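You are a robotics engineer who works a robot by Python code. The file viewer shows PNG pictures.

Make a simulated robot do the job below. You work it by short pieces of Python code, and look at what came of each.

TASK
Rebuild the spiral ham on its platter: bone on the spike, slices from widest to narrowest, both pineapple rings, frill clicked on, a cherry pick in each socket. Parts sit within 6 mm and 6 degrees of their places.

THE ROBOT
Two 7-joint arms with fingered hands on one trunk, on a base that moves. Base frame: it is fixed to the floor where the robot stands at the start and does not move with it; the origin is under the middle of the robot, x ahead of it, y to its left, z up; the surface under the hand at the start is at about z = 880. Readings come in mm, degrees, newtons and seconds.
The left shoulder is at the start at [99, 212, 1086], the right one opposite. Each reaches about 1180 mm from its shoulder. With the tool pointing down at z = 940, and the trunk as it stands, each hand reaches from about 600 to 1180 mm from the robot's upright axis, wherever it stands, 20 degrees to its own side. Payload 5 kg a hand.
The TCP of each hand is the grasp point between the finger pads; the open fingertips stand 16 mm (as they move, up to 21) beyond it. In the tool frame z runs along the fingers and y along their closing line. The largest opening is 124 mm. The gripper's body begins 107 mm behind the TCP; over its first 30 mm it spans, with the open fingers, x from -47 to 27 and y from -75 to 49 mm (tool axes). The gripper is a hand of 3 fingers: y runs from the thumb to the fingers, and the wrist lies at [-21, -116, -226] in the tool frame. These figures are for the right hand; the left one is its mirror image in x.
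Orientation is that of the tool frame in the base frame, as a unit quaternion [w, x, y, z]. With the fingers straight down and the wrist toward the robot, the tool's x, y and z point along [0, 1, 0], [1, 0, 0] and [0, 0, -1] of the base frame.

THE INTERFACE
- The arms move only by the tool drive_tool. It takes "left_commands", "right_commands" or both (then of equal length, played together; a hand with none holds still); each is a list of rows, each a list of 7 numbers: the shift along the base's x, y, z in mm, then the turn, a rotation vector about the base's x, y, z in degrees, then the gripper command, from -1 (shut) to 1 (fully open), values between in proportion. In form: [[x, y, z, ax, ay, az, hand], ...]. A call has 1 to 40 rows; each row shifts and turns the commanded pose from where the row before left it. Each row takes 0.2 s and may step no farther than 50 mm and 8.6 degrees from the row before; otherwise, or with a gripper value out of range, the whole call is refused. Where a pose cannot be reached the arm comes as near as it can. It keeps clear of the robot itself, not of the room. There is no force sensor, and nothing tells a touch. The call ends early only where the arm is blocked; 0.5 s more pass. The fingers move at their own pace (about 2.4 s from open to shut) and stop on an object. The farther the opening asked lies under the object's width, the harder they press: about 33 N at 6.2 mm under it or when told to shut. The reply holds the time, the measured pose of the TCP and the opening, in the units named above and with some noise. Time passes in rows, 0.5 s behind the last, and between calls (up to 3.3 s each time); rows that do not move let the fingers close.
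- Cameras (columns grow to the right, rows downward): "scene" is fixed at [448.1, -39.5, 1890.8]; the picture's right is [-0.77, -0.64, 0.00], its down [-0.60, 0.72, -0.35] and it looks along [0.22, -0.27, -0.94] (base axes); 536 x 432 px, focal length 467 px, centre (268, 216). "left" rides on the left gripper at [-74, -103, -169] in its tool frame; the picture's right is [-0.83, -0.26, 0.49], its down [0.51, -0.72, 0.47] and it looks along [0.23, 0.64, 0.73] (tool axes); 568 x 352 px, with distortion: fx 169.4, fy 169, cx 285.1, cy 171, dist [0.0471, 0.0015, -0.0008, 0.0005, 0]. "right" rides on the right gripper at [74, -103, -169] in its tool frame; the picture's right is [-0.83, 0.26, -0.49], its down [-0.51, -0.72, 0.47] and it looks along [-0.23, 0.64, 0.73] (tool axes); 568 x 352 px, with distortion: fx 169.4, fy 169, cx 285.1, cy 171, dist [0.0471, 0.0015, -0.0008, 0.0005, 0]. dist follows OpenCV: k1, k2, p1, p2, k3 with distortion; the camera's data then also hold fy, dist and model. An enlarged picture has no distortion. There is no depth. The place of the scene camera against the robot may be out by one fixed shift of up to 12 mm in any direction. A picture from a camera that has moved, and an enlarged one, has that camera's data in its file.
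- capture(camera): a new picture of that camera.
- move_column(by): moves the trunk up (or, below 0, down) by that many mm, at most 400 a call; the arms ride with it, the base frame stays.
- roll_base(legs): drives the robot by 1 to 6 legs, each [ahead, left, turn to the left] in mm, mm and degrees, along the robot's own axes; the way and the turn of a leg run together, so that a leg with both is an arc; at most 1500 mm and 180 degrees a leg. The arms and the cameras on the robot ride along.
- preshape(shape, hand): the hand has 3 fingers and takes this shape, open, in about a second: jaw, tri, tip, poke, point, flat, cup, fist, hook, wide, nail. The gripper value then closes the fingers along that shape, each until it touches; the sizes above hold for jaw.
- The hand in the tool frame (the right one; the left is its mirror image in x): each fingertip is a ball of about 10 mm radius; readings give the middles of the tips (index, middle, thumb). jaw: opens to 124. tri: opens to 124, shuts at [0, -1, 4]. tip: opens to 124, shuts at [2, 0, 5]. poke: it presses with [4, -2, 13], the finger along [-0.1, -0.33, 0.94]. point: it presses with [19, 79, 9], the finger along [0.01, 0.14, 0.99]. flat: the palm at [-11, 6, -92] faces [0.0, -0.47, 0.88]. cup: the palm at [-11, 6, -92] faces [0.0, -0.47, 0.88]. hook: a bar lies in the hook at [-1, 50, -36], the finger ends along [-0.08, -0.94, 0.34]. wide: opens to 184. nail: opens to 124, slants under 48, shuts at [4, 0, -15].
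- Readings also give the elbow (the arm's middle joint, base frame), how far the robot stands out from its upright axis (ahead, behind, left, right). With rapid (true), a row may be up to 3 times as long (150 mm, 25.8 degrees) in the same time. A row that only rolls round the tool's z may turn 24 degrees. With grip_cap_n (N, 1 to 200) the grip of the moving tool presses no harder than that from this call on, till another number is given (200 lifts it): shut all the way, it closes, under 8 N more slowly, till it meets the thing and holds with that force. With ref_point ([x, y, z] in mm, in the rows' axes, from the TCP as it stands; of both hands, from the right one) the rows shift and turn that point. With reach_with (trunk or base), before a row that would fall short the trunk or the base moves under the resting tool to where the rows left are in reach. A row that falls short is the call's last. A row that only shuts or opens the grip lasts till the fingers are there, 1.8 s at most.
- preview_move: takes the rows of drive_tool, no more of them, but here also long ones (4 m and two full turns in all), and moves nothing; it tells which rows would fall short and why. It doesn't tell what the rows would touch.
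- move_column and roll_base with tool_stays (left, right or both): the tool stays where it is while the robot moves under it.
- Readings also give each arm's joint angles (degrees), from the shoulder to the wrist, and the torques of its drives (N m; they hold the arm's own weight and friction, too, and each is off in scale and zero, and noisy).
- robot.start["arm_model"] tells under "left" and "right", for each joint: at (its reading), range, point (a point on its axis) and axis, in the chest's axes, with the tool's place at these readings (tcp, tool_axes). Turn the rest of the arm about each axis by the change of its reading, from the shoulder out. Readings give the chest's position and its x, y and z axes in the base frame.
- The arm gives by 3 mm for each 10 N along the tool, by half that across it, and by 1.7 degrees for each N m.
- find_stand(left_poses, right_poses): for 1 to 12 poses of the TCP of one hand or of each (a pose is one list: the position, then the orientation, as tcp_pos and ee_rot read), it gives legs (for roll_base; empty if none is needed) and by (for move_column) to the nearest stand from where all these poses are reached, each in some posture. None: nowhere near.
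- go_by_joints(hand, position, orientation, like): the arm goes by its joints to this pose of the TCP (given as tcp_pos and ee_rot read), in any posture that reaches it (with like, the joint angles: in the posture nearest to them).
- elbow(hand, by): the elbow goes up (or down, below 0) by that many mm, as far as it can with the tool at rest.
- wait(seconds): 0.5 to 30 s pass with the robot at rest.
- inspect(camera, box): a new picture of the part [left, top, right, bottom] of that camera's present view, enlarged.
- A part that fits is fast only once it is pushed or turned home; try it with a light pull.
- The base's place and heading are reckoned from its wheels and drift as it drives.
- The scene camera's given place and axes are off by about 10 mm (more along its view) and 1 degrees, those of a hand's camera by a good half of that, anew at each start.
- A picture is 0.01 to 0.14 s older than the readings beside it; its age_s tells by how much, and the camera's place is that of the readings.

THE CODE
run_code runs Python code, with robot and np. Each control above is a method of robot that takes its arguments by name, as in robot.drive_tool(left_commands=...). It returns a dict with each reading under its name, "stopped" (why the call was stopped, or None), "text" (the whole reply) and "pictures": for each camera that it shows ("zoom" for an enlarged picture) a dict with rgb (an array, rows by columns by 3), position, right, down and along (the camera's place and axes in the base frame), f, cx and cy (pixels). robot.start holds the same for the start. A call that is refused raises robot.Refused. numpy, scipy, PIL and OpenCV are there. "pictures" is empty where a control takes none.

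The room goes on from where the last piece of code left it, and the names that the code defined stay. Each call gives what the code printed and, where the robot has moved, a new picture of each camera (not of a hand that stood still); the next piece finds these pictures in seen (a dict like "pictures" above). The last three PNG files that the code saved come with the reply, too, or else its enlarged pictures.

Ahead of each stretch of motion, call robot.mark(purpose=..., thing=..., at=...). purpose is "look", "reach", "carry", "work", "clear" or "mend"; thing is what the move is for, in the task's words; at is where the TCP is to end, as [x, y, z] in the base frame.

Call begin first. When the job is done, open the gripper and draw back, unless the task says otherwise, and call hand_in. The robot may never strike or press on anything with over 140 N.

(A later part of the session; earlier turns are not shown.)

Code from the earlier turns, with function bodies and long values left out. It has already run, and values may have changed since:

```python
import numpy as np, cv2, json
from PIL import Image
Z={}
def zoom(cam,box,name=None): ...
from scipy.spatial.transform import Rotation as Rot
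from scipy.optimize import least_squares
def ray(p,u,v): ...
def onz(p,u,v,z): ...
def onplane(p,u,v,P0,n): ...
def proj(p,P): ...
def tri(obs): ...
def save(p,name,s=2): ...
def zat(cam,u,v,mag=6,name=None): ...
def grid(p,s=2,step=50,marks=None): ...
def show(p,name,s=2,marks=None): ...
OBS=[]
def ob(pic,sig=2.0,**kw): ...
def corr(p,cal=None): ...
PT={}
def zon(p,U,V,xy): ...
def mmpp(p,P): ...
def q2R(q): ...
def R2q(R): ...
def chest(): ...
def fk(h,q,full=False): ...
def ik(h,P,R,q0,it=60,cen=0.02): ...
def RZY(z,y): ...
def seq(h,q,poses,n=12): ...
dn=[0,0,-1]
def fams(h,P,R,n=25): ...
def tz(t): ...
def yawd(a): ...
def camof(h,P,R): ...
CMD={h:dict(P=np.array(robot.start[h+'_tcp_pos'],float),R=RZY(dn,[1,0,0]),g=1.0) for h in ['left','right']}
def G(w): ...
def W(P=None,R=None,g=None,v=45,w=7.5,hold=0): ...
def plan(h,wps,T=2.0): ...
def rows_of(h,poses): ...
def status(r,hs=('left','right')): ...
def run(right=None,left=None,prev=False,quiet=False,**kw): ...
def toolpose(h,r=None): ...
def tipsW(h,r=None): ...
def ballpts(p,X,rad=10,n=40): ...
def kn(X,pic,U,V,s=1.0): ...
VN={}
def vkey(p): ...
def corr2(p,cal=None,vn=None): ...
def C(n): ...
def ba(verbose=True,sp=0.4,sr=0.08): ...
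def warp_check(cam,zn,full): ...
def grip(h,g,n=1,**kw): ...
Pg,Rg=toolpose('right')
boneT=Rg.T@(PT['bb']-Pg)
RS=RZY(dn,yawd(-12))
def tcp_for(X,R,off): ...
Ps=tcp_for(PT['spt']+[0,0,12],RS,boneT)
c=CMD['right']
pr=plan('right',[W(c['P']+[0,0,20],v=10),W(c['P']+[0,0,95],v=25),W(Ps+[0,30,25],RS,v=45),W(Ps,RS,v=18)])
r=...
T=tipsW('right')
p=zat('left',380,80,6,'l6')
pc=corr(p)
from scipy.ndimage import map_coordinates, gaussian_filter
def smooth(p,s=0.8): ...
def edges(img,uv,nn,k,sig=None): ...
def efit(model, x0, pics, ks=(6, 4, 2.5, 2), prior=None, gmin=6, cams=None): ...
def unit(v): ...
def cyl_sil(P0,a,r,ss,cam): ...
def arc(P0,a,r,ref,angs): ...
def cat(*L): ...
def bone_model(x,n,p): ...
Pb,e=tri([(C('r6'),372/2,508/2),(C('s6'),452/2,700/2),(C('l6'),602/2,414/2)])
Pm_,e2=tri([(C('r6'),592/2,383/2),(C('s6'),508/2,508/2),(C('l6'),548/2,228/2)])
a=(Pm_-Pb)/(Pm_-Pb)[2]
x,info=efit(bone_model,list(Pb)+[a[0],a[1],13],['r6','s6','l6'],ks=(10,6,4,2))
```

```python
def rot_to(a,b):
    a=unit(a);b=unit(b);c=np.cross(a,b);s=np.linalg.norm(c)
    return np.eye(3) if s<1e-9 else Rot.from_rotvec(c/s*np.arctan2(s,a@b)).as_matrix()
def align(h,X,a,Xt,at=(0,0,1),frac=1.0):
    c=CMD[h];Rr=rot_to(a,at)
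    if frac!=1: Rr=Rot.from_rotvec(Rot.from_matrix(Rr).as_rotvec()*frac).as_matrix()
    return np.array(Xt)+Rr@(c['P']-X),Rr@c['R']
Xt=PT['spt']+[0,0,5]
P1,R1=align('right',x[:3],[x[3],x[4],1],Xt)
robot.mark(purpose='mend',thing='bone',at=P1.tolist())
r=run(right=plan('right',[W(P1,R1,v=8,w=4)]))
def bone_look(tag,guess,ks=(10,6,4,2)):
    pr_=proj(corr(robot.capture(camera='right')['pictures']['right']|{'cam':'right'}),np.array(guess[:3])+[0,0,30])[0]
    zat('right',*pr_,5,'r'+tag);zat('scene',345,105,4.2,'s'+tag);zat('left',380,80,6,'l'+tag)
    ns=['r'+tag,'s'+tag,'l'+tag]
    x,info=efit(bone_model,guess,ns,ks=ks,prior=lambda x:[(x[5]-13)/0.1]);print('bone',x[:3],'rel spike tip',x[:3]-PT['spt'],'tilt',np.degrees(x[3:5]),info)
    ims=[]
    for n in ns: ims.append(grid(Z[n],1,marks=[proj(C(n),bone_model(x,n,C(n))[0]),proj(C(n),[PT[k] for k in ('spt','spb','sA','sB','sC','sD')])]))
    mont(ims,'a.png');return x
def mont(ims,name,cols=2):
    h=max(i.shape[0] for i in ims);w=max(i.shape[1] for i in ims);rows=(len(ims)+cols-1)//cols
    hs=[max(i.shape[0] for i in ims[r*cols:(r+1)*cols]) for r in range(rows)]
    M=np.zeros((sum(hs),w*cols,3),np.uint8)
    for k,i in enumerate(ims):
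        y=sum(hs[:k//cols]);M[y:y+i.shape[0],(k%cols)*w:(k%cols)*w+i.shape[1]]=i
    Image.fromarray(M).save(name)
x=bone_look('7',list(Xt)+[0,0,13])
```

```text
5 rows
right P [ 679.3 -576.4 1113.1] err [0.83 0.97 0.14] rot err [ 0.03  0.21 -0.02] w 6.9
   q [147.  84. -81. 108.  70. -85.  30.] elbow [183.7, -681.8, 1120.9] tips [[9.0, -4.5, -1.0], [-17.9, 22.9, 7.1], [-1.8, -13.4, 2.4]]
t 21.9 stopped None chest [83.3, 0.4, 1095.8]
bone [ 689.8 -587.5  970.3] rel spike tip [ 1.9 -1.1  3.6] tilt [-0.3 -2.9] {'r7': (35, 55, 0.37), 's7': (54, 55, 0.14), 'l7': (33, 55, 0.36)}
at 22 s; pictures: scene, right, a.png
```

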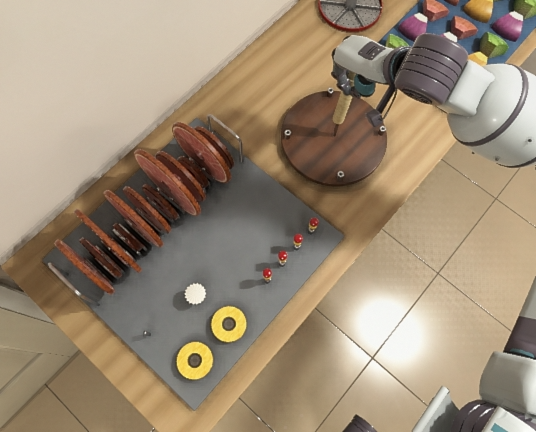

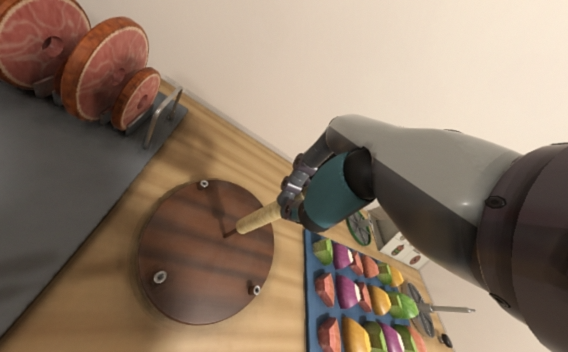

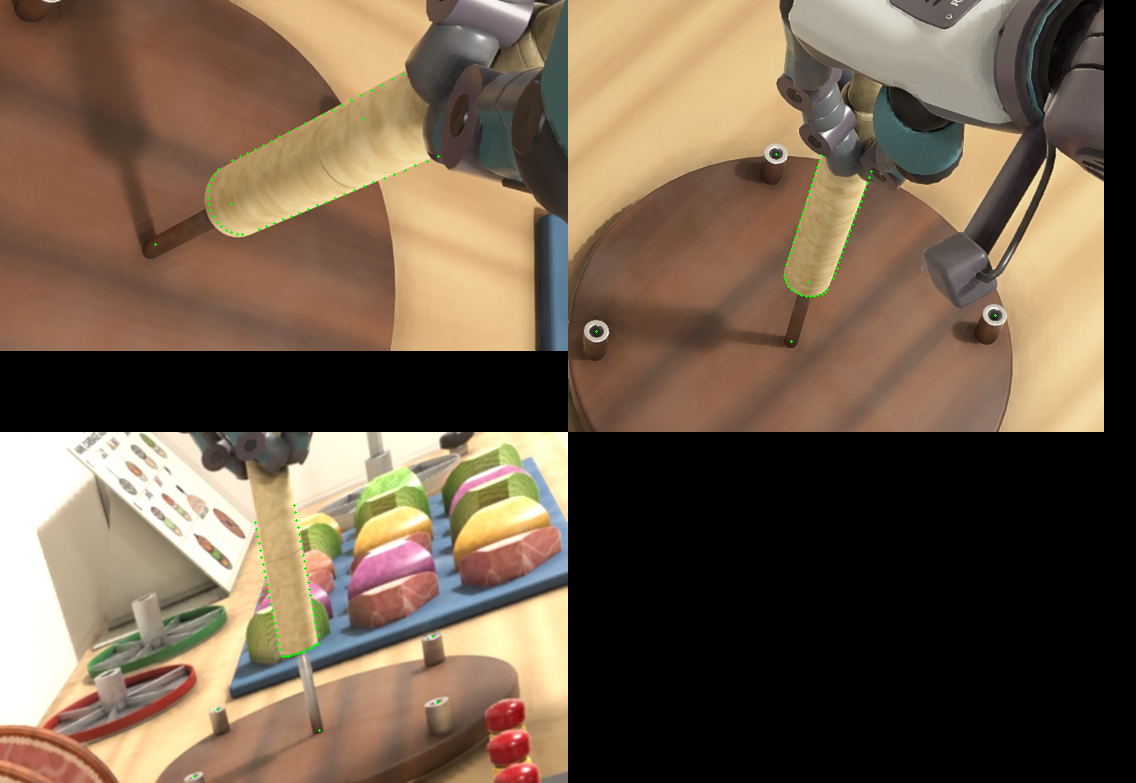

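```python
def nowcam(cam):
    p=robot.capture(camera=cam)['pictures'][cam];p['cam']=cam;return p
def circ_obs(f,pic,rad,ks=(8,5,3,2),add=True,sig=0.5):
    X0=PT[f]
    # bright ring: first centre on the whitest blob, then fit the rim
    p=C(pic);uv=proj(p,X0)[0];im=Z[pic]['rgb'].astype(float);k=int(14*p['f']/np.dot(X0-p['position'],p['along']))
    u0,v0=int(uv[0]),int(uv[1]);H,Wd=im.shape[:2]
    if not(k*.5<u0<Wd-k*.5 and k*.5<v0<H-k*.5): return None
    best=None;mn=smooth(Z[pic]).min(-1);mx=smooth(Z[pic]).max(-1)
    ring=proj(p,arc(X0,np.array([0,0,1.]),rad*.78,np.array([1.,0,0]),np.arange(0,360,15))[0])
    out=proj(p,arc(X0,np.array([0,0,1.]),rad*.25,np.array([1.,0,0]),np.arange(0,360,45))[0])
    du=np.arange(-k*.45,k*.45,.5);D=np.stack(np.meshgrid(du,du),-1).reshape(-1,2)
    def samp(I,P_): S=P_[None]+D[:,None];return map_coordinates(I,[S[...,1]-.5,S[...,0]-.5],order=1,mode='nearest')
    sco=np.percentile(samp(mn,ring),25,axis=1)-samp(mx,out).mean(1);d=D[sco.argmax()]
    X1=onz(p,*(uv+d),X0[2])
    m=lambda x,n,p: arc(np.array([x[0],x[1],X0[2]]),np.array([0,0,1.]),x[2],np.array([1.,0,0]),np.arange(0,360,10))
    xx,info=efit(m,[X1[0],X1[1],rad],[pic],ks=(2,1.5,1.5),prior=lambda x:[(x[2]-rad)/0.3])
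    u,v=proj(p,[xx[0],xx[1],X0[2]])[0]
    print(f,pic,'offset',np.round(xx[:2]-X0[:2],2),'r',round(xx[2],2),info[pic],'score',round(sco.max()))
    if add and sco.max()>25:
        OBS[:]=[o for o in OBS if not(o[0]==f and o[1]==pic)];OBS.append((f,pic,u,v,sig))
    return u,v
def sockets(cam,tag,fs=('sA','sB','sC','sD')):
    pc=corr(nowcam(cam));ims=[]
    for f in fs:
        uv=proj(pc,PT[f])[0]
        if not(10<uv[0]<558 and 10<uv[1]<342): continue
        n=f'{cam[0]}{tag}_{f}';zat(cam,*uv,6,n);o=circ_obs(f,n,6.7)
        if o is not None:
            u,v=int(o[0]),int(o[1]);im=grid(Z[n],2,marks=[np.array([o])]);ims.append(im[max(2*v-70,0):2*v+70,max(2*u-70,0):2*u+70])
    return ims
ims=sockets('right','7')
for n in ['s6','s_plat','r6','r2_plat','r_plat6']:
    for f in ['sA','sB','sC','sD']:
        if any(o[0]==f and o[1]==n for o in OBS): circ_obs(f,n,6.7)
mont(ims,'a.png',4);show(Z['r7'],'b.png')
```

```text
sA r7_sA offset [-1.4  0. ] r 7.07 (36, 36, 0.05) score 122
sB r7_sB offset [-6.9  5.8] r 6.7 (0, 36, None) score -77
sC r7_sC offset [-2.3  0.8] r 6.36 (28, 36, 0.18) score 71
sD r7_sD offset [-2.   0.3] r 6.92 (36, 36, 0.06) score 148
sA s6 offset [ 0.  -0.2] r 7.12 (36, 36, 0.09) score 129
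sB s6 offset [-0.1 -0.2] r 7.07 (36, 36, 0.09) score 126
sD s6 offset [-0.2 -0.1] r 7.02 (36, 36, 0.08) score 133
sA s_plat offset [ 0.  -0.2] r 7.08 (36, 36, 0.05) score 135
sB s_plat offset [-0.1 -0.3] r 7.07 (36, 36, 0.08) score 126
sC s_plat offset [-0.1 -0.3] r 6.95 (36, 36, 0.07) score 125
sA r6 offset [0.1 0.1] r 7.11 (36, 36, 0.07) score 114
sB r2_plat offset [-1.7  1. ] r 5.43 (27, 36, 0.14) score 98
sC r2_plat offset [-0.  -0.4] r 7.02 (36, 36, 0.08) score 118
sD r2_plat offset [-0.1 -0.3] r 7.04 (32, 36, 0.14) score 111
sC r_plat6 offset [-0.   0.1] r 7.1 (36, 36, 0.06) score 108
at 22 s; pictures: a.png, b.png
```

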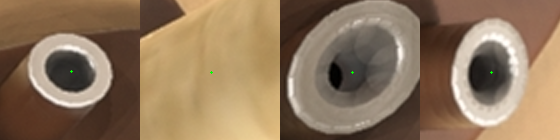

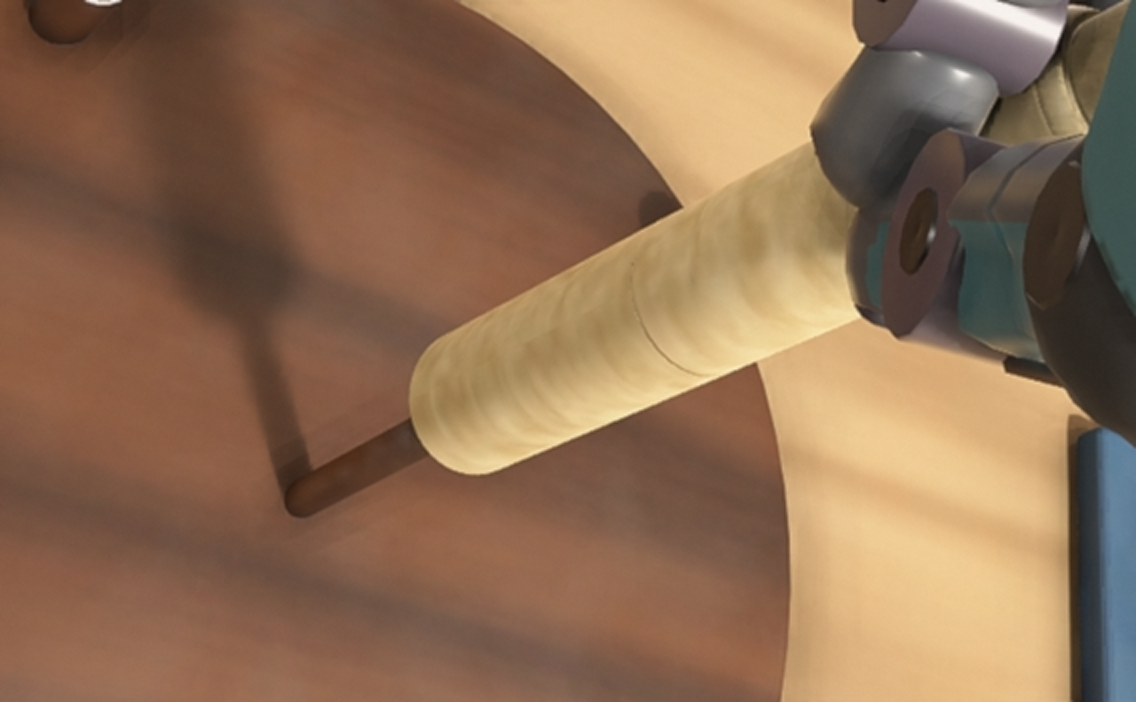

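```python
OBS[:]=[o for o in OBS if not(o[0]=='sB' and o[1]=='r2_plat')];ob('r2_plat',sB=(808,99))
circ_obs('sC','r7_sC',7.05);circ_obs('sD','r7_sD',7.05)
ob('r7',2,spb=(303,499))
ba(['spt','spb','sA','sB','sC','sD','c1','bb'],sp=0.6,sr=0.15)
with np.printoptions(precision=2):
    for k,v in VN.items(): print(k[0],np.array(k[1:]),v)
for ns in (['r7','s7','l7'],['r7','s7'],['s7','l7']):
    x,info=efit(bone_model,x,ns,ks=(5,3,2),prior=lambda x:[(x[5]-13)/0.1]);print('bone',x[:3],'rel spike tip',x[:3]-PT['spt'],'tilt',np.degrees(x[3:5]),info)
x,info=efit(bone_model,x,['r7','s7','l7'],ks=(5,3,2),prior=lambda x:[(x[5]-13)/0.1])
show(Z['l7'],'a.png',marks=[proj(C('l7'),[PT['spt'],PT['spb']]),proj(C('l7'),bone_model(x,'l7',C('l7'))[0])])
```

```text
sC r7_sC offset [-1.6  0.3] r 7.0 (36, 36, 0.03) score 75
sD r7_sD offset [-2.   0.3] r 6.93 (36, 36, 0.06) score 149
scene [-5.75  0.18 -8.67 -0.4   0.71 -0.85] sd [2.66 2.36 1.79 0.14 0.15 0.1 ]
right [-3.42  4.59 -7.32 -0.02  0.34 -0.37] sd [0.84 0.93 1.27 0.15 0.14 0.12]
left [-0.57 -1.63  6.55  0.3  -0.13  0.31] sd [1.51 1.26 1.81 0.16 0.17 0.16]
view noise max [0.42 0.26 0.27 0.07 0.14 0.08]
bb [693.5  39.4 890.5] sd [0.9 1.  1.3]
c1 [ 514.5 -399.9  890.9] sd [1.  1.  1.3]
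sA [ 770.4 -506.8  924.2] sd [1.2 1.  1.3]
sB [ 766.3 -668.5  924. ] sd [1.4 1.3 1.4]
sC [ 608.5 -502.8  924.3] sd [1.  0.9 1.3]
sD [ 604.5 -664.6  924.5] sd [1.2 1.3 1.4]
spb [ 687.5 -585.7  903.6] sd [1.2 1.1 1.5]
spt [ 687.4 -585.7  967.6] sd [1.2 1.1 1.4]
rms mm 0.8967880315328225
[('hl', 'l3_bone', [0.4, 2.0]), ('hl2', 'l3_bone', [0.8, 1.7]), ('sB', 'l3_bone', [1.2, -0.8]), ('c1', 'l3_bone', [-0.7, -1.7]), ('c4', 'l3_rack', [-2.0, -2.8]), ('hl2', 'l3_rack', [0.7, 1.8]), ('hl', 'l3_rack', [1.3, 1.7]), ('sD', 'l6', [0.3, 1.3]), ('bb', 'r2_bone', [-0.3, -1.9]), ('c2', 's_left', [0.2, 1.5]), ('h1', 's_picks', [-0.4, -2.5]), ('h2', 's_picks', [-0.0, -1.6]), ('known', 'l3_bone', [1.8, -1.3]), ('known', 'l3_bone', [2.3, -0.3]), ('known', 'r2_th', [1.1, -2.4]), ('known', 's2_tips', [-2.0, -0.8])]
left [ 610.2  401.1 1221.9] [ 0.02 -0.17  0.07 -0.05  0.03  0.01]
left [ 759.2 -108.3 1291.4] [-0.13  0.15 -0.08  0.07  0.05 -0.01]
right [ 381.1 -422.3 1312.3] [ 0.04  0.26  0.23 -0.07 -0.14 -0.02]
right [ 510.9 -234.7 1329.4] [-0.02 -0.23  0.08 -0.01  0.12 -0.05]
right [ 578.1   73.8 1275.7] [-0.42 -0.13 -0.27  0.01  0.14  0.03]
left [ 609.9  400.8 1222.1] [-0.03 -0.06  0.07 -0.03 -0.04 -0.03]
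right [ 604.2 -488.  1291. ] [-0.06 -0.04 -0.02 -0.02  0.03 -0.01]
right [ 580.  -453.5 1254.3] [ 0.33 -0.02  0.02 -0.04 -0.12  0.08]
bone [ 689.7 -586.6  971.1] rel spike tip [ 2.3 -0.9  3.5] tilt [-1.5 -0.6] {'r7': (54, 55, 0.1), 's7': (54, 55, 0.11), 'l7': (42, 55, 0.24)}
bone [ 689.2 -586.   972.1] rel spike tip [ 1.9 -0.3  4.5] tilt [-0.9 -1.3] {'r7': (54, 55, 0.05), 's7': (54, 55, 0.08)}
bone [ 689.7 -586.8  971.1] rel spike tip [ 2.3 -1.1  3.5] tilt [-1.5 -0.3] {'s7': (54, 55, 0.08), 'l7': (43, 55, 0.2)}
at 22 s; pictures: a.png
```

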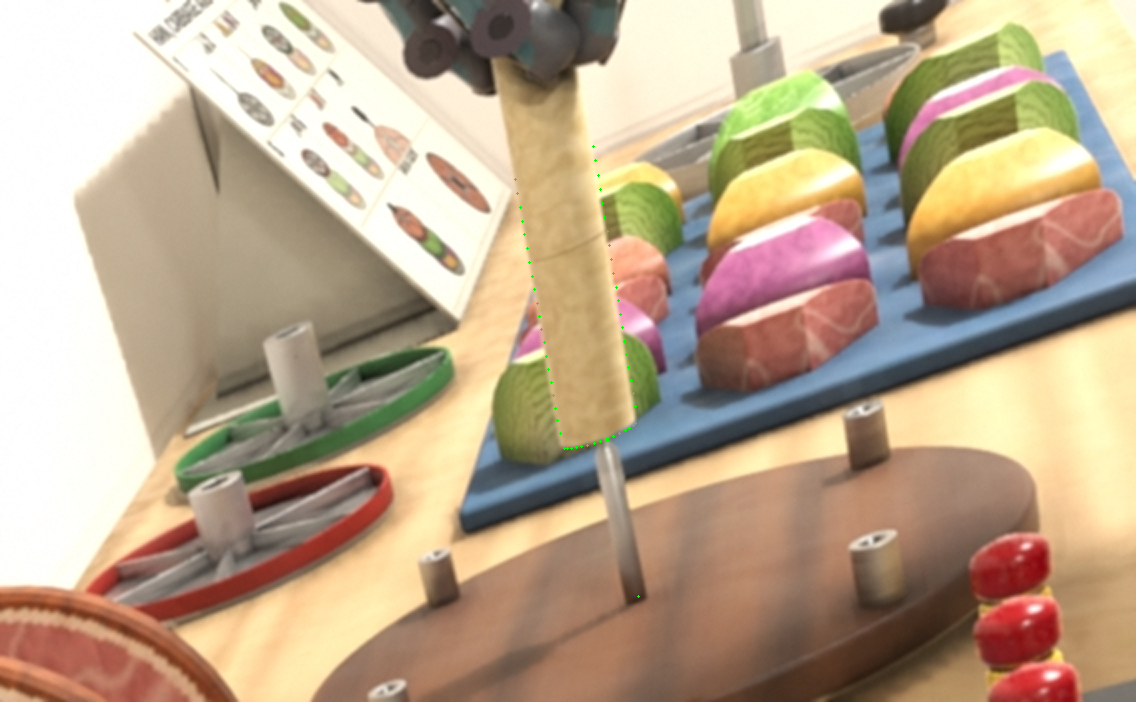

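```python
LFIX={k:C('l6')[k] for k in ('position','right','down','along')}
_C=C
def C(n):
    p=_C(n)
    if Z[n].get('fix'): p.update(Z[n]['fix'])
    return p
Xb=np.array([689.5,-586.3,971.4]);ab=[np.radians(-1.2),np.radians(-0.8),1]
P1,R1=align('right',Xb,ab,PT['spt']+[0,0,2.5])
robot.mark(purpose='carry',thing='bone',at=(P1-[0,0,66.5]).tolist())
r=run(right=plan('right',[W(P1,R1,v=3,w=1.5),W(P1-[0,0,22],R1,v=6)],T=1))
x=bone_look('8',list(PT['spt']-[0,0,19.5])+[0,0,13])
```

```text
6 rows
right P [ 676.  -571.1 1104.9] err [-3.3   3.68 15.19] rot err [-0.49 -1.    0.17] w 8.3
   q [146.  84. -82. 110.  68. -84.  31.] elbow [179.8, -683.7, 1121.2] tips [[9.0, -4.5, -1.0], [-16.4, 26.1, 7.1], [-4.3, -10.8, 1.3]]
t 23.6 stopped None chest [79.9, 2.1, 1098.8]
bone [ 693.4 -589.8  950. ] rel spike tip [  6.1  -4.1 -17.6] tilt [-4.1  4.1] {'r8': (43, 55, 0.18), 's8': (30, 55, 0.47), 'l8': (21, 55, 0.66)}
at 24 s; pictures: scene, right, a.png
```

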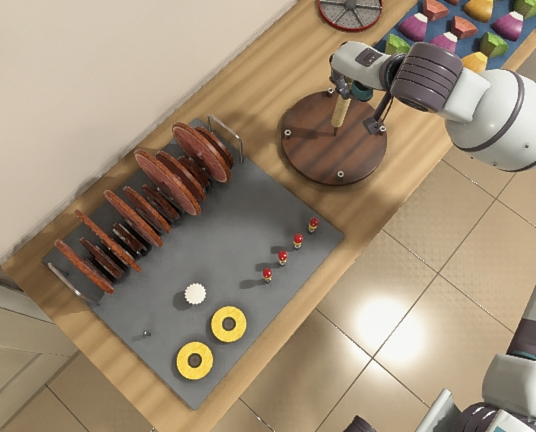

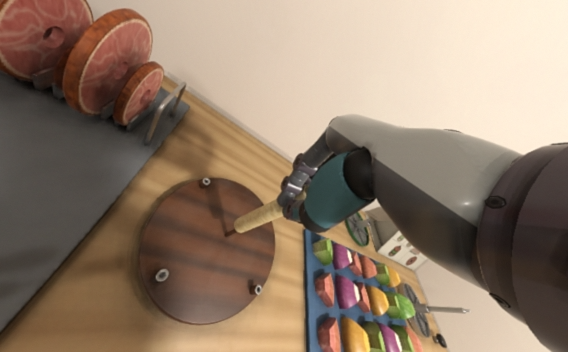

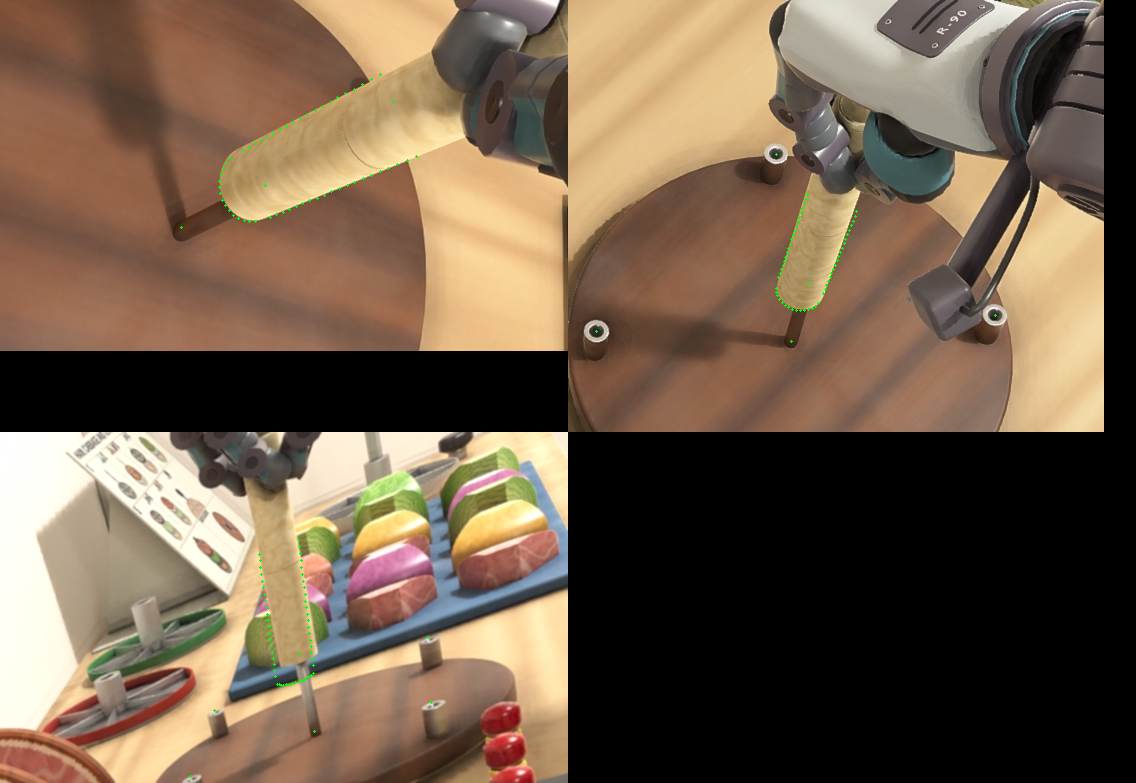

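```python
ims=sockets('right','8',('sA','sC','sD'))
ob('r8',2,spb=(362,466))
for f in ['sA','sB','sC','sD']: circ_obs(f,'l8',7.0,add=False)
show(Z['l8'],'a.png');show(Z['r8'],'b.png');show(Z['s8'],'c.png')
print(r['text'])
```

```text
sA r8_sA offset [-1.5 -1.5] r 7.03 (36, 36, 0.05) score 121
sC r8_sC offset [-2.1 -0.7] r 6.2 (28, 36, 0.13) score 73
sD r8_sD offset [-1.2 -0.9] r 6.93 (36, 36, 0.06) score 138
sB l8 offset [-3.9 22.7] r 6.7 (15, 36, 0.76) score -27
sC l8 offset [-1.   7.3] r 7.05 (28, 36, 0.24) score -4
sD l8 offset [ 5.5 -2.6] r 6.51 (22, 36, 0.3) score -2
t: 23.6
left_tcp_pos: [736.6, 291.1, 1101.2]
left_ee_rot: [0.215, 0.939, 0.266, -0.011]
left_gripper_width: 123.9
left_shape: jaw
left_fingertips: [[-8.5, 70.8, 4.6], [15.5, 70.4, 5.5], [0.6, -71.9, 2.1]]
left_joint angles: [90.9, 45.3, -9.4, 97.5, 98.4, -90.0, -16.9]
left_joint torques: [36.28, 18.96, 9.91, 6.78, 0.2, 2.17, 0.24]
left_elbow: [398.3, 548.5, 920.5]
right_tcp_pos: [676.0, -571.1, 1104.9]
right_ee_rot: [0.107, 0.771, 0.627, -0.033]
right_gripper_width: 8.3
right_shape: jaw
right_fingertips: [[9.0, -4.5, -1.0], [-16.4, 26.1, 7.1], [-4.3, -10.8, 1.3]]
right_joint angles: [145.9, 84.0, -82.5, 109.6, 67.9, -83.9, 30.6]
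right_joint torques: [1.31, -8.13, 2.96, -2.58, 1.78, -1.67, 0.32]
right_elbow: [179.8, -683.7, 1121.2]
right joints allow a turn about the tool's z of: [60.0, -140.0]
trunk travel left (down, up): [-275.0, 288.0]
robot x, y, heading: [2.9, -0.6, 0.0]
stands out: [806.0, 298.0, 638.0, 759.0]
chest position: [79.9, 2.1, 1098.8]
chest axes: [[0.8093, -0.0011, -0.5874], [0.0, 1.0, -0.0018], [0.5874, 0.0015, 0.8093]]
at 24 s; pictures: a.png, b.png, c.png
```

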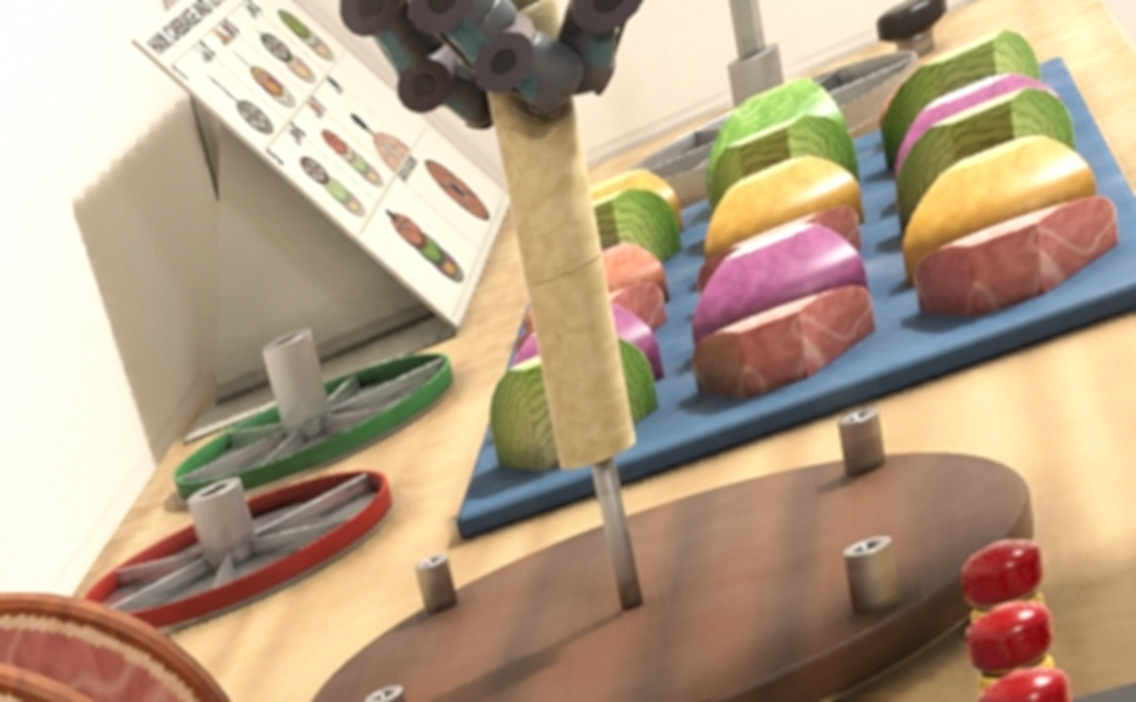

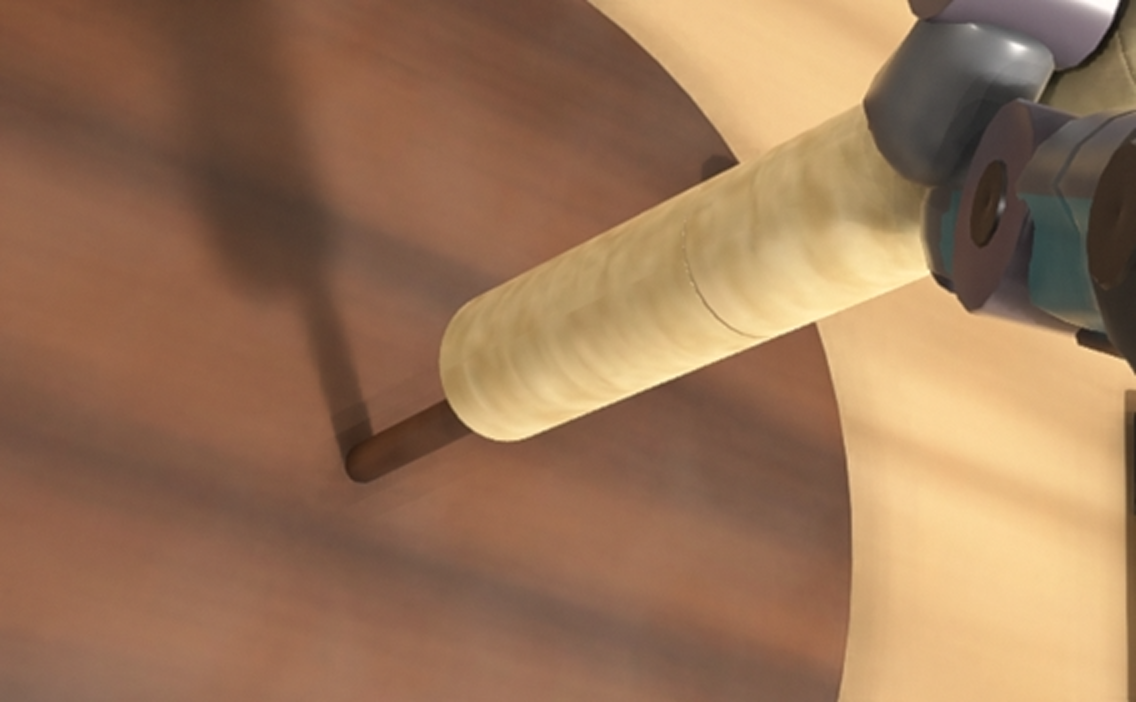

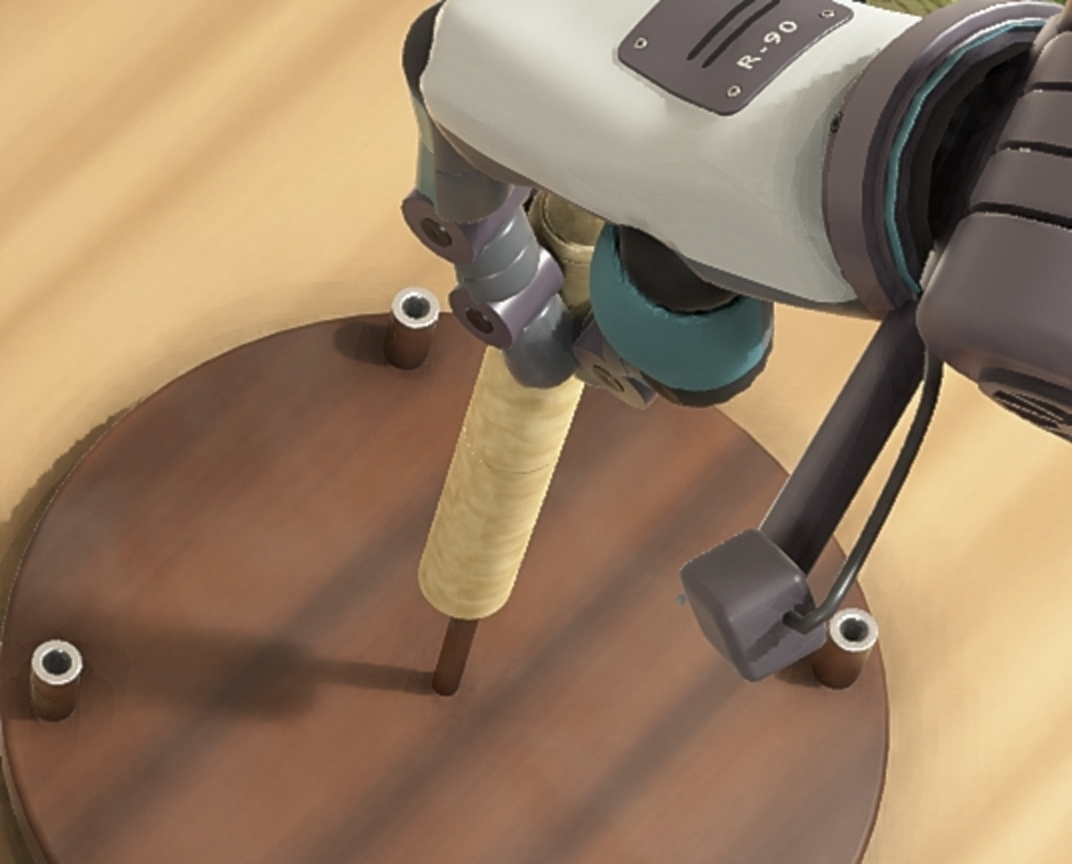

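```python
def anchor(pics,obs,sp=0.7,sr=0.2):
    # correct one view's pose so that known points fit; obs=[(pic,X,u,v)]
    k=vkey(Z[pics[0]])
    def res(d):
        r=[]
        for n,X,u,v in obs:
            p=corr2(Z[n],None,{k:d});r+=list((proj(p,X)[0]-[u,v])*np.dot(X-p['position'],p['along'])/p['f']/0.2)
        return np.array(r+list(d/[sp,sp,sp,sr,sr,sr]))
    s=least_squares(res,np.zeros(6),loss='soft_l1');VN[k]=s.x
    with np.printoptions(precision=2): print('anchor',k[0],s.x,'res',s.fun[:-6]*0.2)
circ_obs('sC','r8_sC',7.05)
anchor(['r8'],[(o[1],PT[o[0]],o[2],o[3]) for o in OBS if o[1].startswith('r8')])
anchor(['l8'],[('l8',PT[f],U/2,V/2) for f,(U,V) in dict(sB=(432,561),sD=(858,414),sC=(868,546),sA=(383,694),spb=(631,604)).items()])
for ns in (['r8','s8'],['s8','l8'],['r8','s8','l8']):
    x,info=efit(bone_model,list(PT['spt']+[1,2,-3])+[0,0,13],ns,ks=(8,5,3,2),prior=lambda x:[(x[5]-13)/0.1]);print('bone',x[:3],'rel spike tip',x[:3]-PT['spt'],'tilt',np.degrees(x[3:5]),info)
def spike_model(x,n,p): return cyl_sil(np.array([x[0],x[1],PT['spb'][2]]),unit([x[3],x[4],1]),x[2],np.linspace(3,28 if n in('r8','s8','r7','s7') else 52,15),p['position'])
for ns in (['r8','s8'],['r8','s8','l8'],['s_plat','r_plat6','r2_plat']):
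    xs,info=efit(spike_model,[PT['spb'][0],PT['spb'][1],3.7,0,0],ns,ks=(3,2,2),prior=lambda x:[x[3]/0.001,x[4]/0.001],gmin=3);print(xs[:2]-PT['spb'][:2],xs[2],info)
print(np.mean([PT[k] for k in ('sA','sB','sC','sD')],0)-PT['spb'])
```

```text
sC r8_sC offset [-1.  -1.2] r 6.96 (36, 36, 0.03) score 76
anchor right [-0.05  1.01  0.62  0.04 -0.15  0.11] res [-0.12  0.04 -0.02  0.11  0.62 -0.83 -0.08  0.03]
anchor left [-0.08 -0.38  0.   -0.13 -0.12  0.03] res [-0.48 -0.05  0.03  0.47 -0.34 -0.01  0.26  0.05  0.45 -0.44]
bone [ 688.5 -580.2  966.6] rel spike tip [ 1.2  5.5 -1. ] tilt [-0.6 -1.9] {'r8': (54, 55, 0.05), 's8': (54, 55, 0.09)}
bone [ 688.3 -579.8  967.4] rel spike tip [ 1.   5.9 -0.2] tilt [-1.  -0.6] {'s8': (55, 55, 0.08), 'l8': (43, 55, 0.2)}
bone [ 688.3 -579.9  967.2] rel spike tip [ 1.   5.8 -0.4] tilt [-0.8 -1.5] {'r8': (54, 55, 0.06), 's8': (54, 55, 0.13), 'l8': (44, 55, 0.19)}
[ 0.3 -0.4] 3.928747164676391 {'r8': (30, 30, 0.04), 's8': (30, 30, 0.1)}
[ 0.1 -0.2] 3.9295391526168886 {'r8': (30, 30, 0.05), 's8': (30, 30, 0.1), 'l8': (25, 30, 0.19)}
[ 0.2 -0.2] 3.928084955472848 {'s_plat': (30, 30, 0.04), 'r_plat6': (29, 30, 0.03), 'r2_plat': (30, 30, 0.12)}
[-0.   0.  20.6]
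at 24 s; pictures: none, as the robot has not moved
```

```python
c=CMD['right']
robot.mark(purpose='mend',thing='bone',at=(c['P']+[-1.2,-3.0,21]).tolist())
r=run(right=plan('right',[W(c['P']+[0,0,19],v=10),W(c['P']+[-1.2,-3.0,21],v=3)],T=1))
def reg_left(n,ref='l6',refbox=(330,20,560,330)):
    # register a left picture on the static background of a reference picture with the same box
    a=cv2.cvtColor(Z[ref]['rgb'],cv2.COLOR_RGB2GRAY).astype(np.float32);b=cv2.cvtColor(Z[n]['rgb'],cv2.COLOR_RGB2GRAY).astype(np.float32)
    m=np.zeros(a.shape,np.uint8);m[refbox[1]:refbox[3],refbox[0]:refbox[2]]=1;m[150:320,20:220]=1
    cc,M=cv2.findTransformECC(a,b,np.eye(2,3,dtype=np.float32),cv2.MOTION_TRANSLATION,(3,60,1e-5),m,5)
    Xs=[PT[f] for f in ('sA','sB','sC','sD','spt')];uv=proj(C(ref),Xs)+M[:,2]
    anchor([n],[(n,X,*w) for X,w in zip(Xs,uv)]);return cc,M[:,2]
def anchor_right(tag,fs=('sA','sC','sD')):
    pc=corr(nowcam('right'));obs=[]
    for f in fs:
        uv=proj(pc,PT[f])[0]
        if not(10<uv[0]<558 and 10<uv[1]<342): continue
        n=f'r{tag}_{f}';zat('right',*uv,6,n);circ_obs(f,n,7.05)
        obs+=[(o[1],PT[o[0]],o[2],o[3]) for o in OBS if o[1]==n]
    if obs: anchor([obs[0][0]],obs)
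def bone_look(tag,guess,ks=(8,5,3,2)):
    anchor_right(tag)
    pr_=proj(corr(nowcam('right')),np.array(guess[:3])+[0,0,30])[0]
    zat('right',*pr_,5,'r'+tag);zat('scene',345,105,4.2,'s'+tag);zat('left',380,80,6,'l'+tag);print(reg_left('l'+tag))
    ns=['r'+tag,'s'+tag,'l'+tag]
    x,info=efit(bone_model,guess,ns,ks=ks,prior=lambda x:[(x[5]-13)/0.1]);print('bone',x[:3],'rel spike tip',x[:3]-PT['spt'],'tilt',np.degrees(x[3:5]),info)
    mont([grid(Z[n],1,marks=[proj(C(n),bone_model(x,n,C(n))[0]),proj(C(n),[PT[k] for k in ('spt','spb','sA','sB','sC','sD')])]) for n in ns],'a.png');return x
x=bone_look('9',list(PT['spt']+[0,0,3])+[0,0,13])
```

```text
5 rows
right P [ 678.4 -577.3 1109.7] err [ 0.3   0.48 -1.01] rot err [ 0.11 -0.1  -0.13] w 6.7
   q [146.  84. -82. 108.  69. -85.  30.] elbow [179.3, -682.3, 1123.3] tips [[10.5, -3.6, -1.0], [-16.8, 24.6, 7.4], [-2.6, -11.2, 1.8]]
t 24.9 stopped None chest [82.7, 1.4, 1098.2]
sA r9_sA offset [-1.8 -0.2] r 7.03 (36, 36, 0.03) score 126
sC r9_sC offset [-1.4 -0.1] r 6.98 (36, 36, 0.02) score 77
sD r9_sD offset [-1.4 -0.1] r 6.94 (36, 36, 0.05) score 149
anchor right [ 0.28  0.07  0.16  0.02 -0.18  0.02] res [-0.03 -0.04  0.04 -0.03  0.    0.04]
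anchor left [ 0.27  0.48 -0.13 -0.04 -0.05  0.08] res [-0.08  0.1  -0.02 -0.06  0.01  0.08  0.09 -0.09 -0.03  0.  ]
(0.9940408664347945, array([0.1, 0.3], dtype=float32))
bone [ 684.2 -584.9  969.2] rel spike tip [-3.2  0.7  1.6] tilt [ 1.  -1.6] {'r9': (54, 55, 0.08), 's9': (54, 55, 0.1), 'l9': (40, 55, 0.2)}
at 25 s; pictures: scene, right, a.png
```

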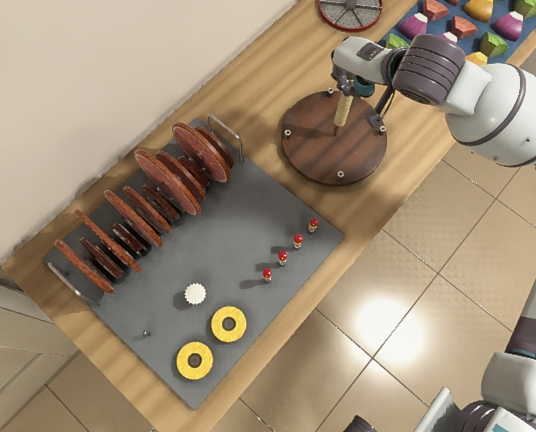

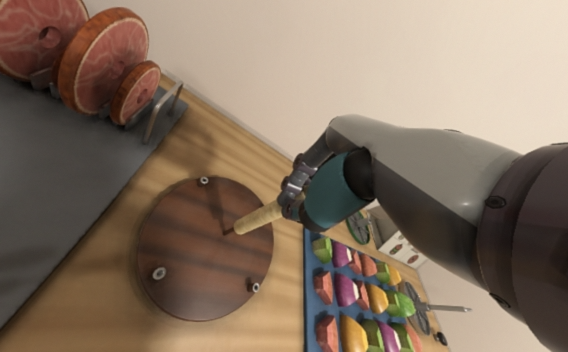

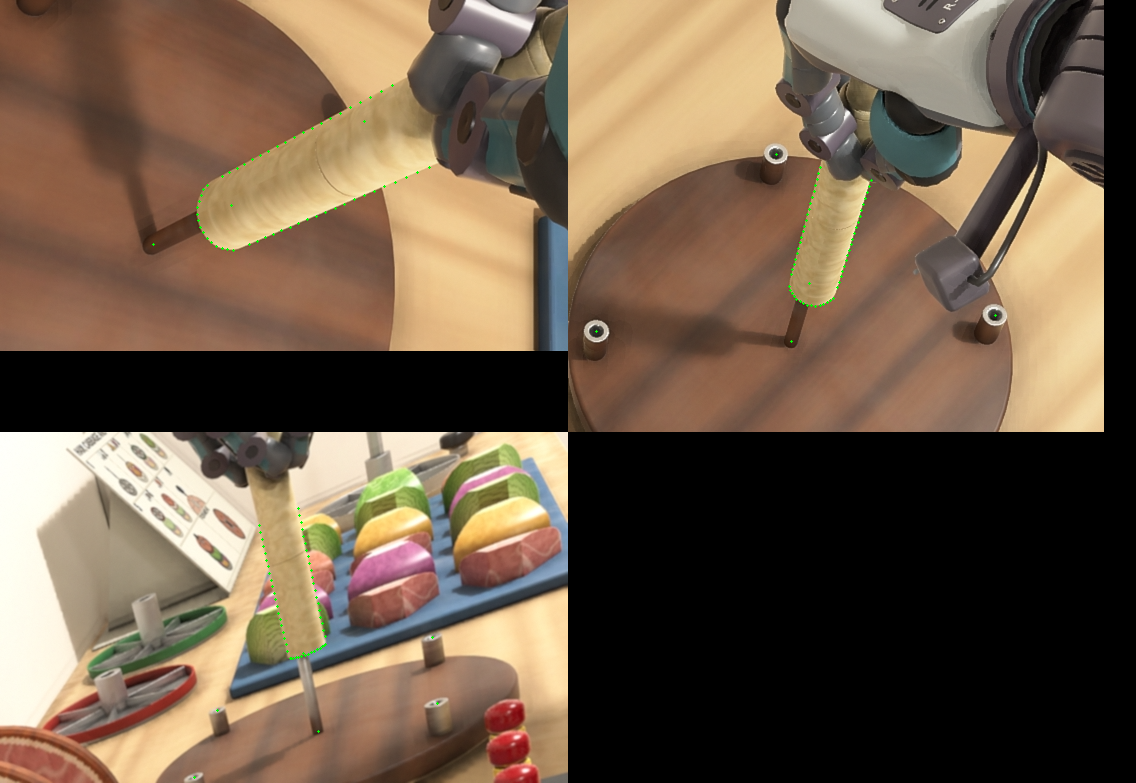

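```python
c=CMD['right'];P1=c['P']+[3.0,-0.7,0]
robot.mark(purpose='carry',thing='bone',at=(P1-[0,0,65]).tolist())
r=run(right=[(P1,c['R'],-1.),(P1-[0,0,3],c['R'],-1.),(P1-[0,0,8],c['R'],-1.)])
x=bone_look('10',list(PT['spt']+[0,0,-4])+[0,0,13])
```

```text
3 rows
right P [ 682.2 -578.7 1101. ] err [ 1.1  -0.22 -1.71] rot err [-0.05 -0.09 -0.14] w 6.7
   q [145.  84. -82. 108.  69. -84.  30.] elbow [178.9, -684.1, 1121.1] tips [[10.5, -3.6, -1.0], [-16.8, 24.6, 7.4], [-2.6, -11.2, 1.8]]
t 25.9 stopped None chest [82.8, 1.4, 1098.3]
sA r10_sA offset [-1.2  0.2] r 7.02 (36, 36, 0.06) score 129
sC r10_sC offset [-0.9  0.3] r 6.98 (36, 36, 0.04) score 78
sD r10_sD offset [-1.1  0.5] r 6.91 (36, 36, 0.05) score 153
anchor right [ 0.15 -0.13  0.06 -0.04 -0.13  0.06] res [ 0.01 -0.02  0.02  0.03 -0.02 -0.02]
anchor left [ 0.21  0.57 -0.08 -0.04 -0.05  0.08] res [-0.1   0.1  -0.04 -0.04  0.03  0.07  0.1  -0.08 -0.02 -0.01]
(0.9949208081995837, array([ 0.2, -0. ], dtype=float32))
bone [ 687.6 -587.4  961.5] rel spike tip [ 0.3 -1.7 -6.1] tilt [ 1.1 -1.5] {'r10': (54, 55, 0.06), 's10': (55, 55, 0.09), 'l10': (43, 55, 0.24)}
at 26 s; pictures: scene, right, a.png
```

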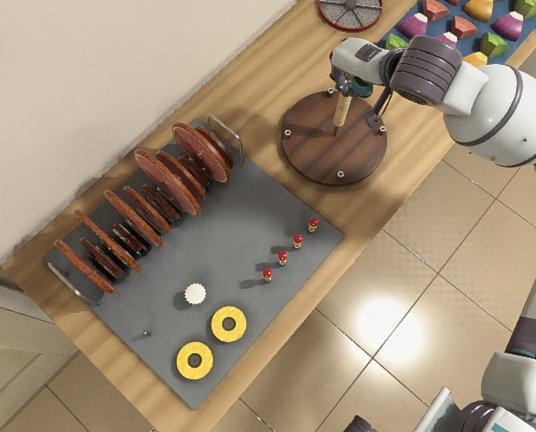

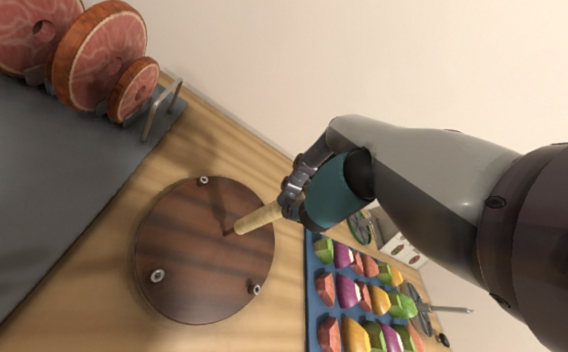

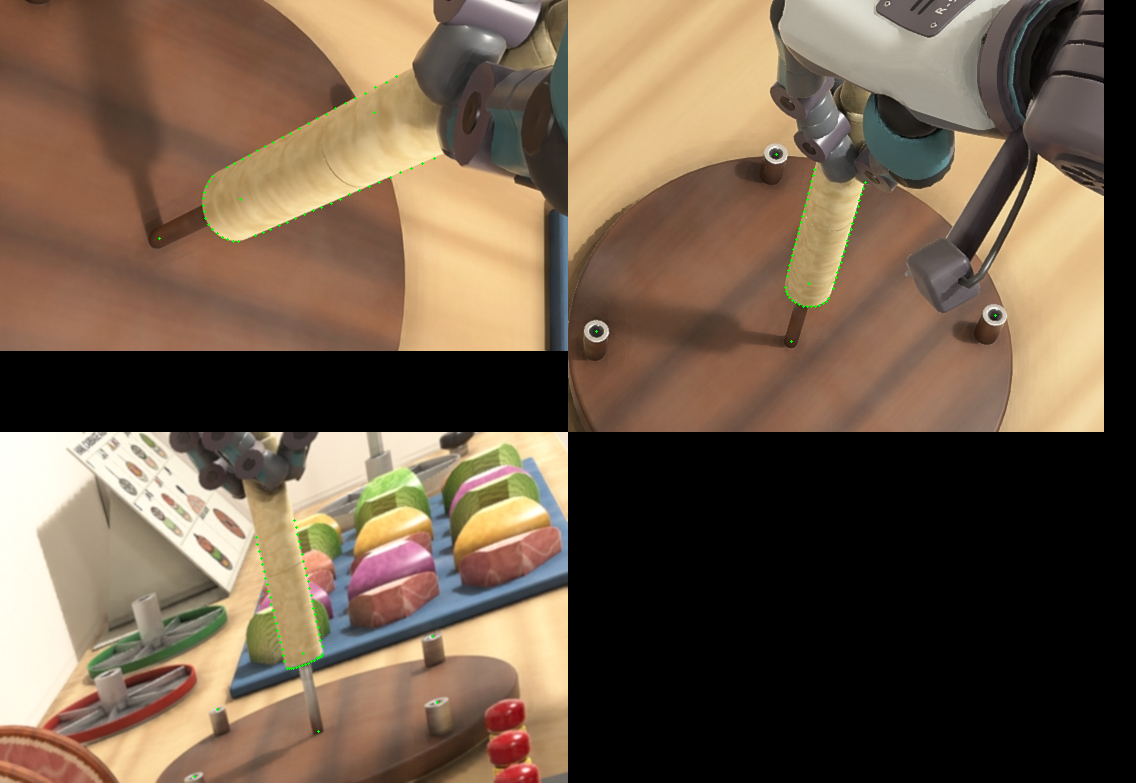

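```python
Xt=np.array([PT['spb'][0]+.2,PT['spb'][1]-.4,x[2]-8])
P1,R1=align('right',x[:3],[x[3],x[4],1],Xt)
zend=P1[2]-(Xt[2]-PT['spb'][2])
r=run(right=plan('right',[W(P1,R1,v=6,w=1.5),W(P1-[0,0,18],v=9)],T=1))
if r['right_tcp_pos'][2]-CMD['right']['P'][2]<3:
    r=run(right=plan('right',[W([P1[0],P1[1],zend+6],v=12),W([P1[0],P1[1],zend-1],v=5)],T=1))
x=bone_look('11',list(PT['spb']+[0,0,(CMD['right']['P'][2]-zend)+1])+[0,0,13])
```

```text
5 rows
right P [ 678.9 -572.3 1076.2] err [ 0.61  1.22 -0.07] rot err [ 0.33 -0.14 -0.15] w 6.7
   q [143.  86. -82. 112.  66. -82.  32.] elbow [166.1, -685.4, 1112.6] tips [[10.5, -3.6, -1.0], [-16.8, 24.6, 7.4], [-2.6, -11.2, 1.8]]
t 27.3 stopped None chest [82.7, 1.3, 1098.3]
5 rows
right P [ 679.2 -573.5 1042.3] err [ 0.91  0.02 -1.12] rot err [ 0.33 -0.14 -0.15] w 6.7
   q [140.  87. -83. 114.  64. -79.  34.] elbow [153.9, -688.4, 1105.4] tips [[10.5, -3.6, -1.0], [-16.8, 24.6, 7.4], [-2.6, -11.2, 1.8]]
t 28.6 stopped None chest [82.8, 1.4, 1098.3]
sA r11_sA offset [-0.3 -1.1] r 7.02 (36, 36, 0.05) score 128
sC r11_sC offset [-0.3 -0.8] r 6.98 (36, 36, 0.03) score 48
sD r11_sD offset [-0.6 -0.8] r 6.96 (36, 36, 0.04) score 128
anchor right [0.16 0.51 0.07 0.05 0.   0.12] res [-0.03  0.01 -0.04 -0.05  0.05  0.  ]
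anchor left [ 0.18  0.69 -0.04 -0.04 -0.05  0.09] res [-0.12  0.09 -0.06 -0.03  0.05  0.06  0.11 -0.08 -0.01 -0.01]
(0.9376811853466125, array([ 0.5, -0.2], dtype=float32))
bone [ 687.5 -586.3  902.2] rel spike tip [  0.1  -0.6 -65.4] tilt [0.1 0.3] {'r11': (54, 55, 0.06), 's11': (51, 55, 0.11), 'l11': (40, 55, 0.31)}
at 29 s; pictures: scene, right, a.png
```

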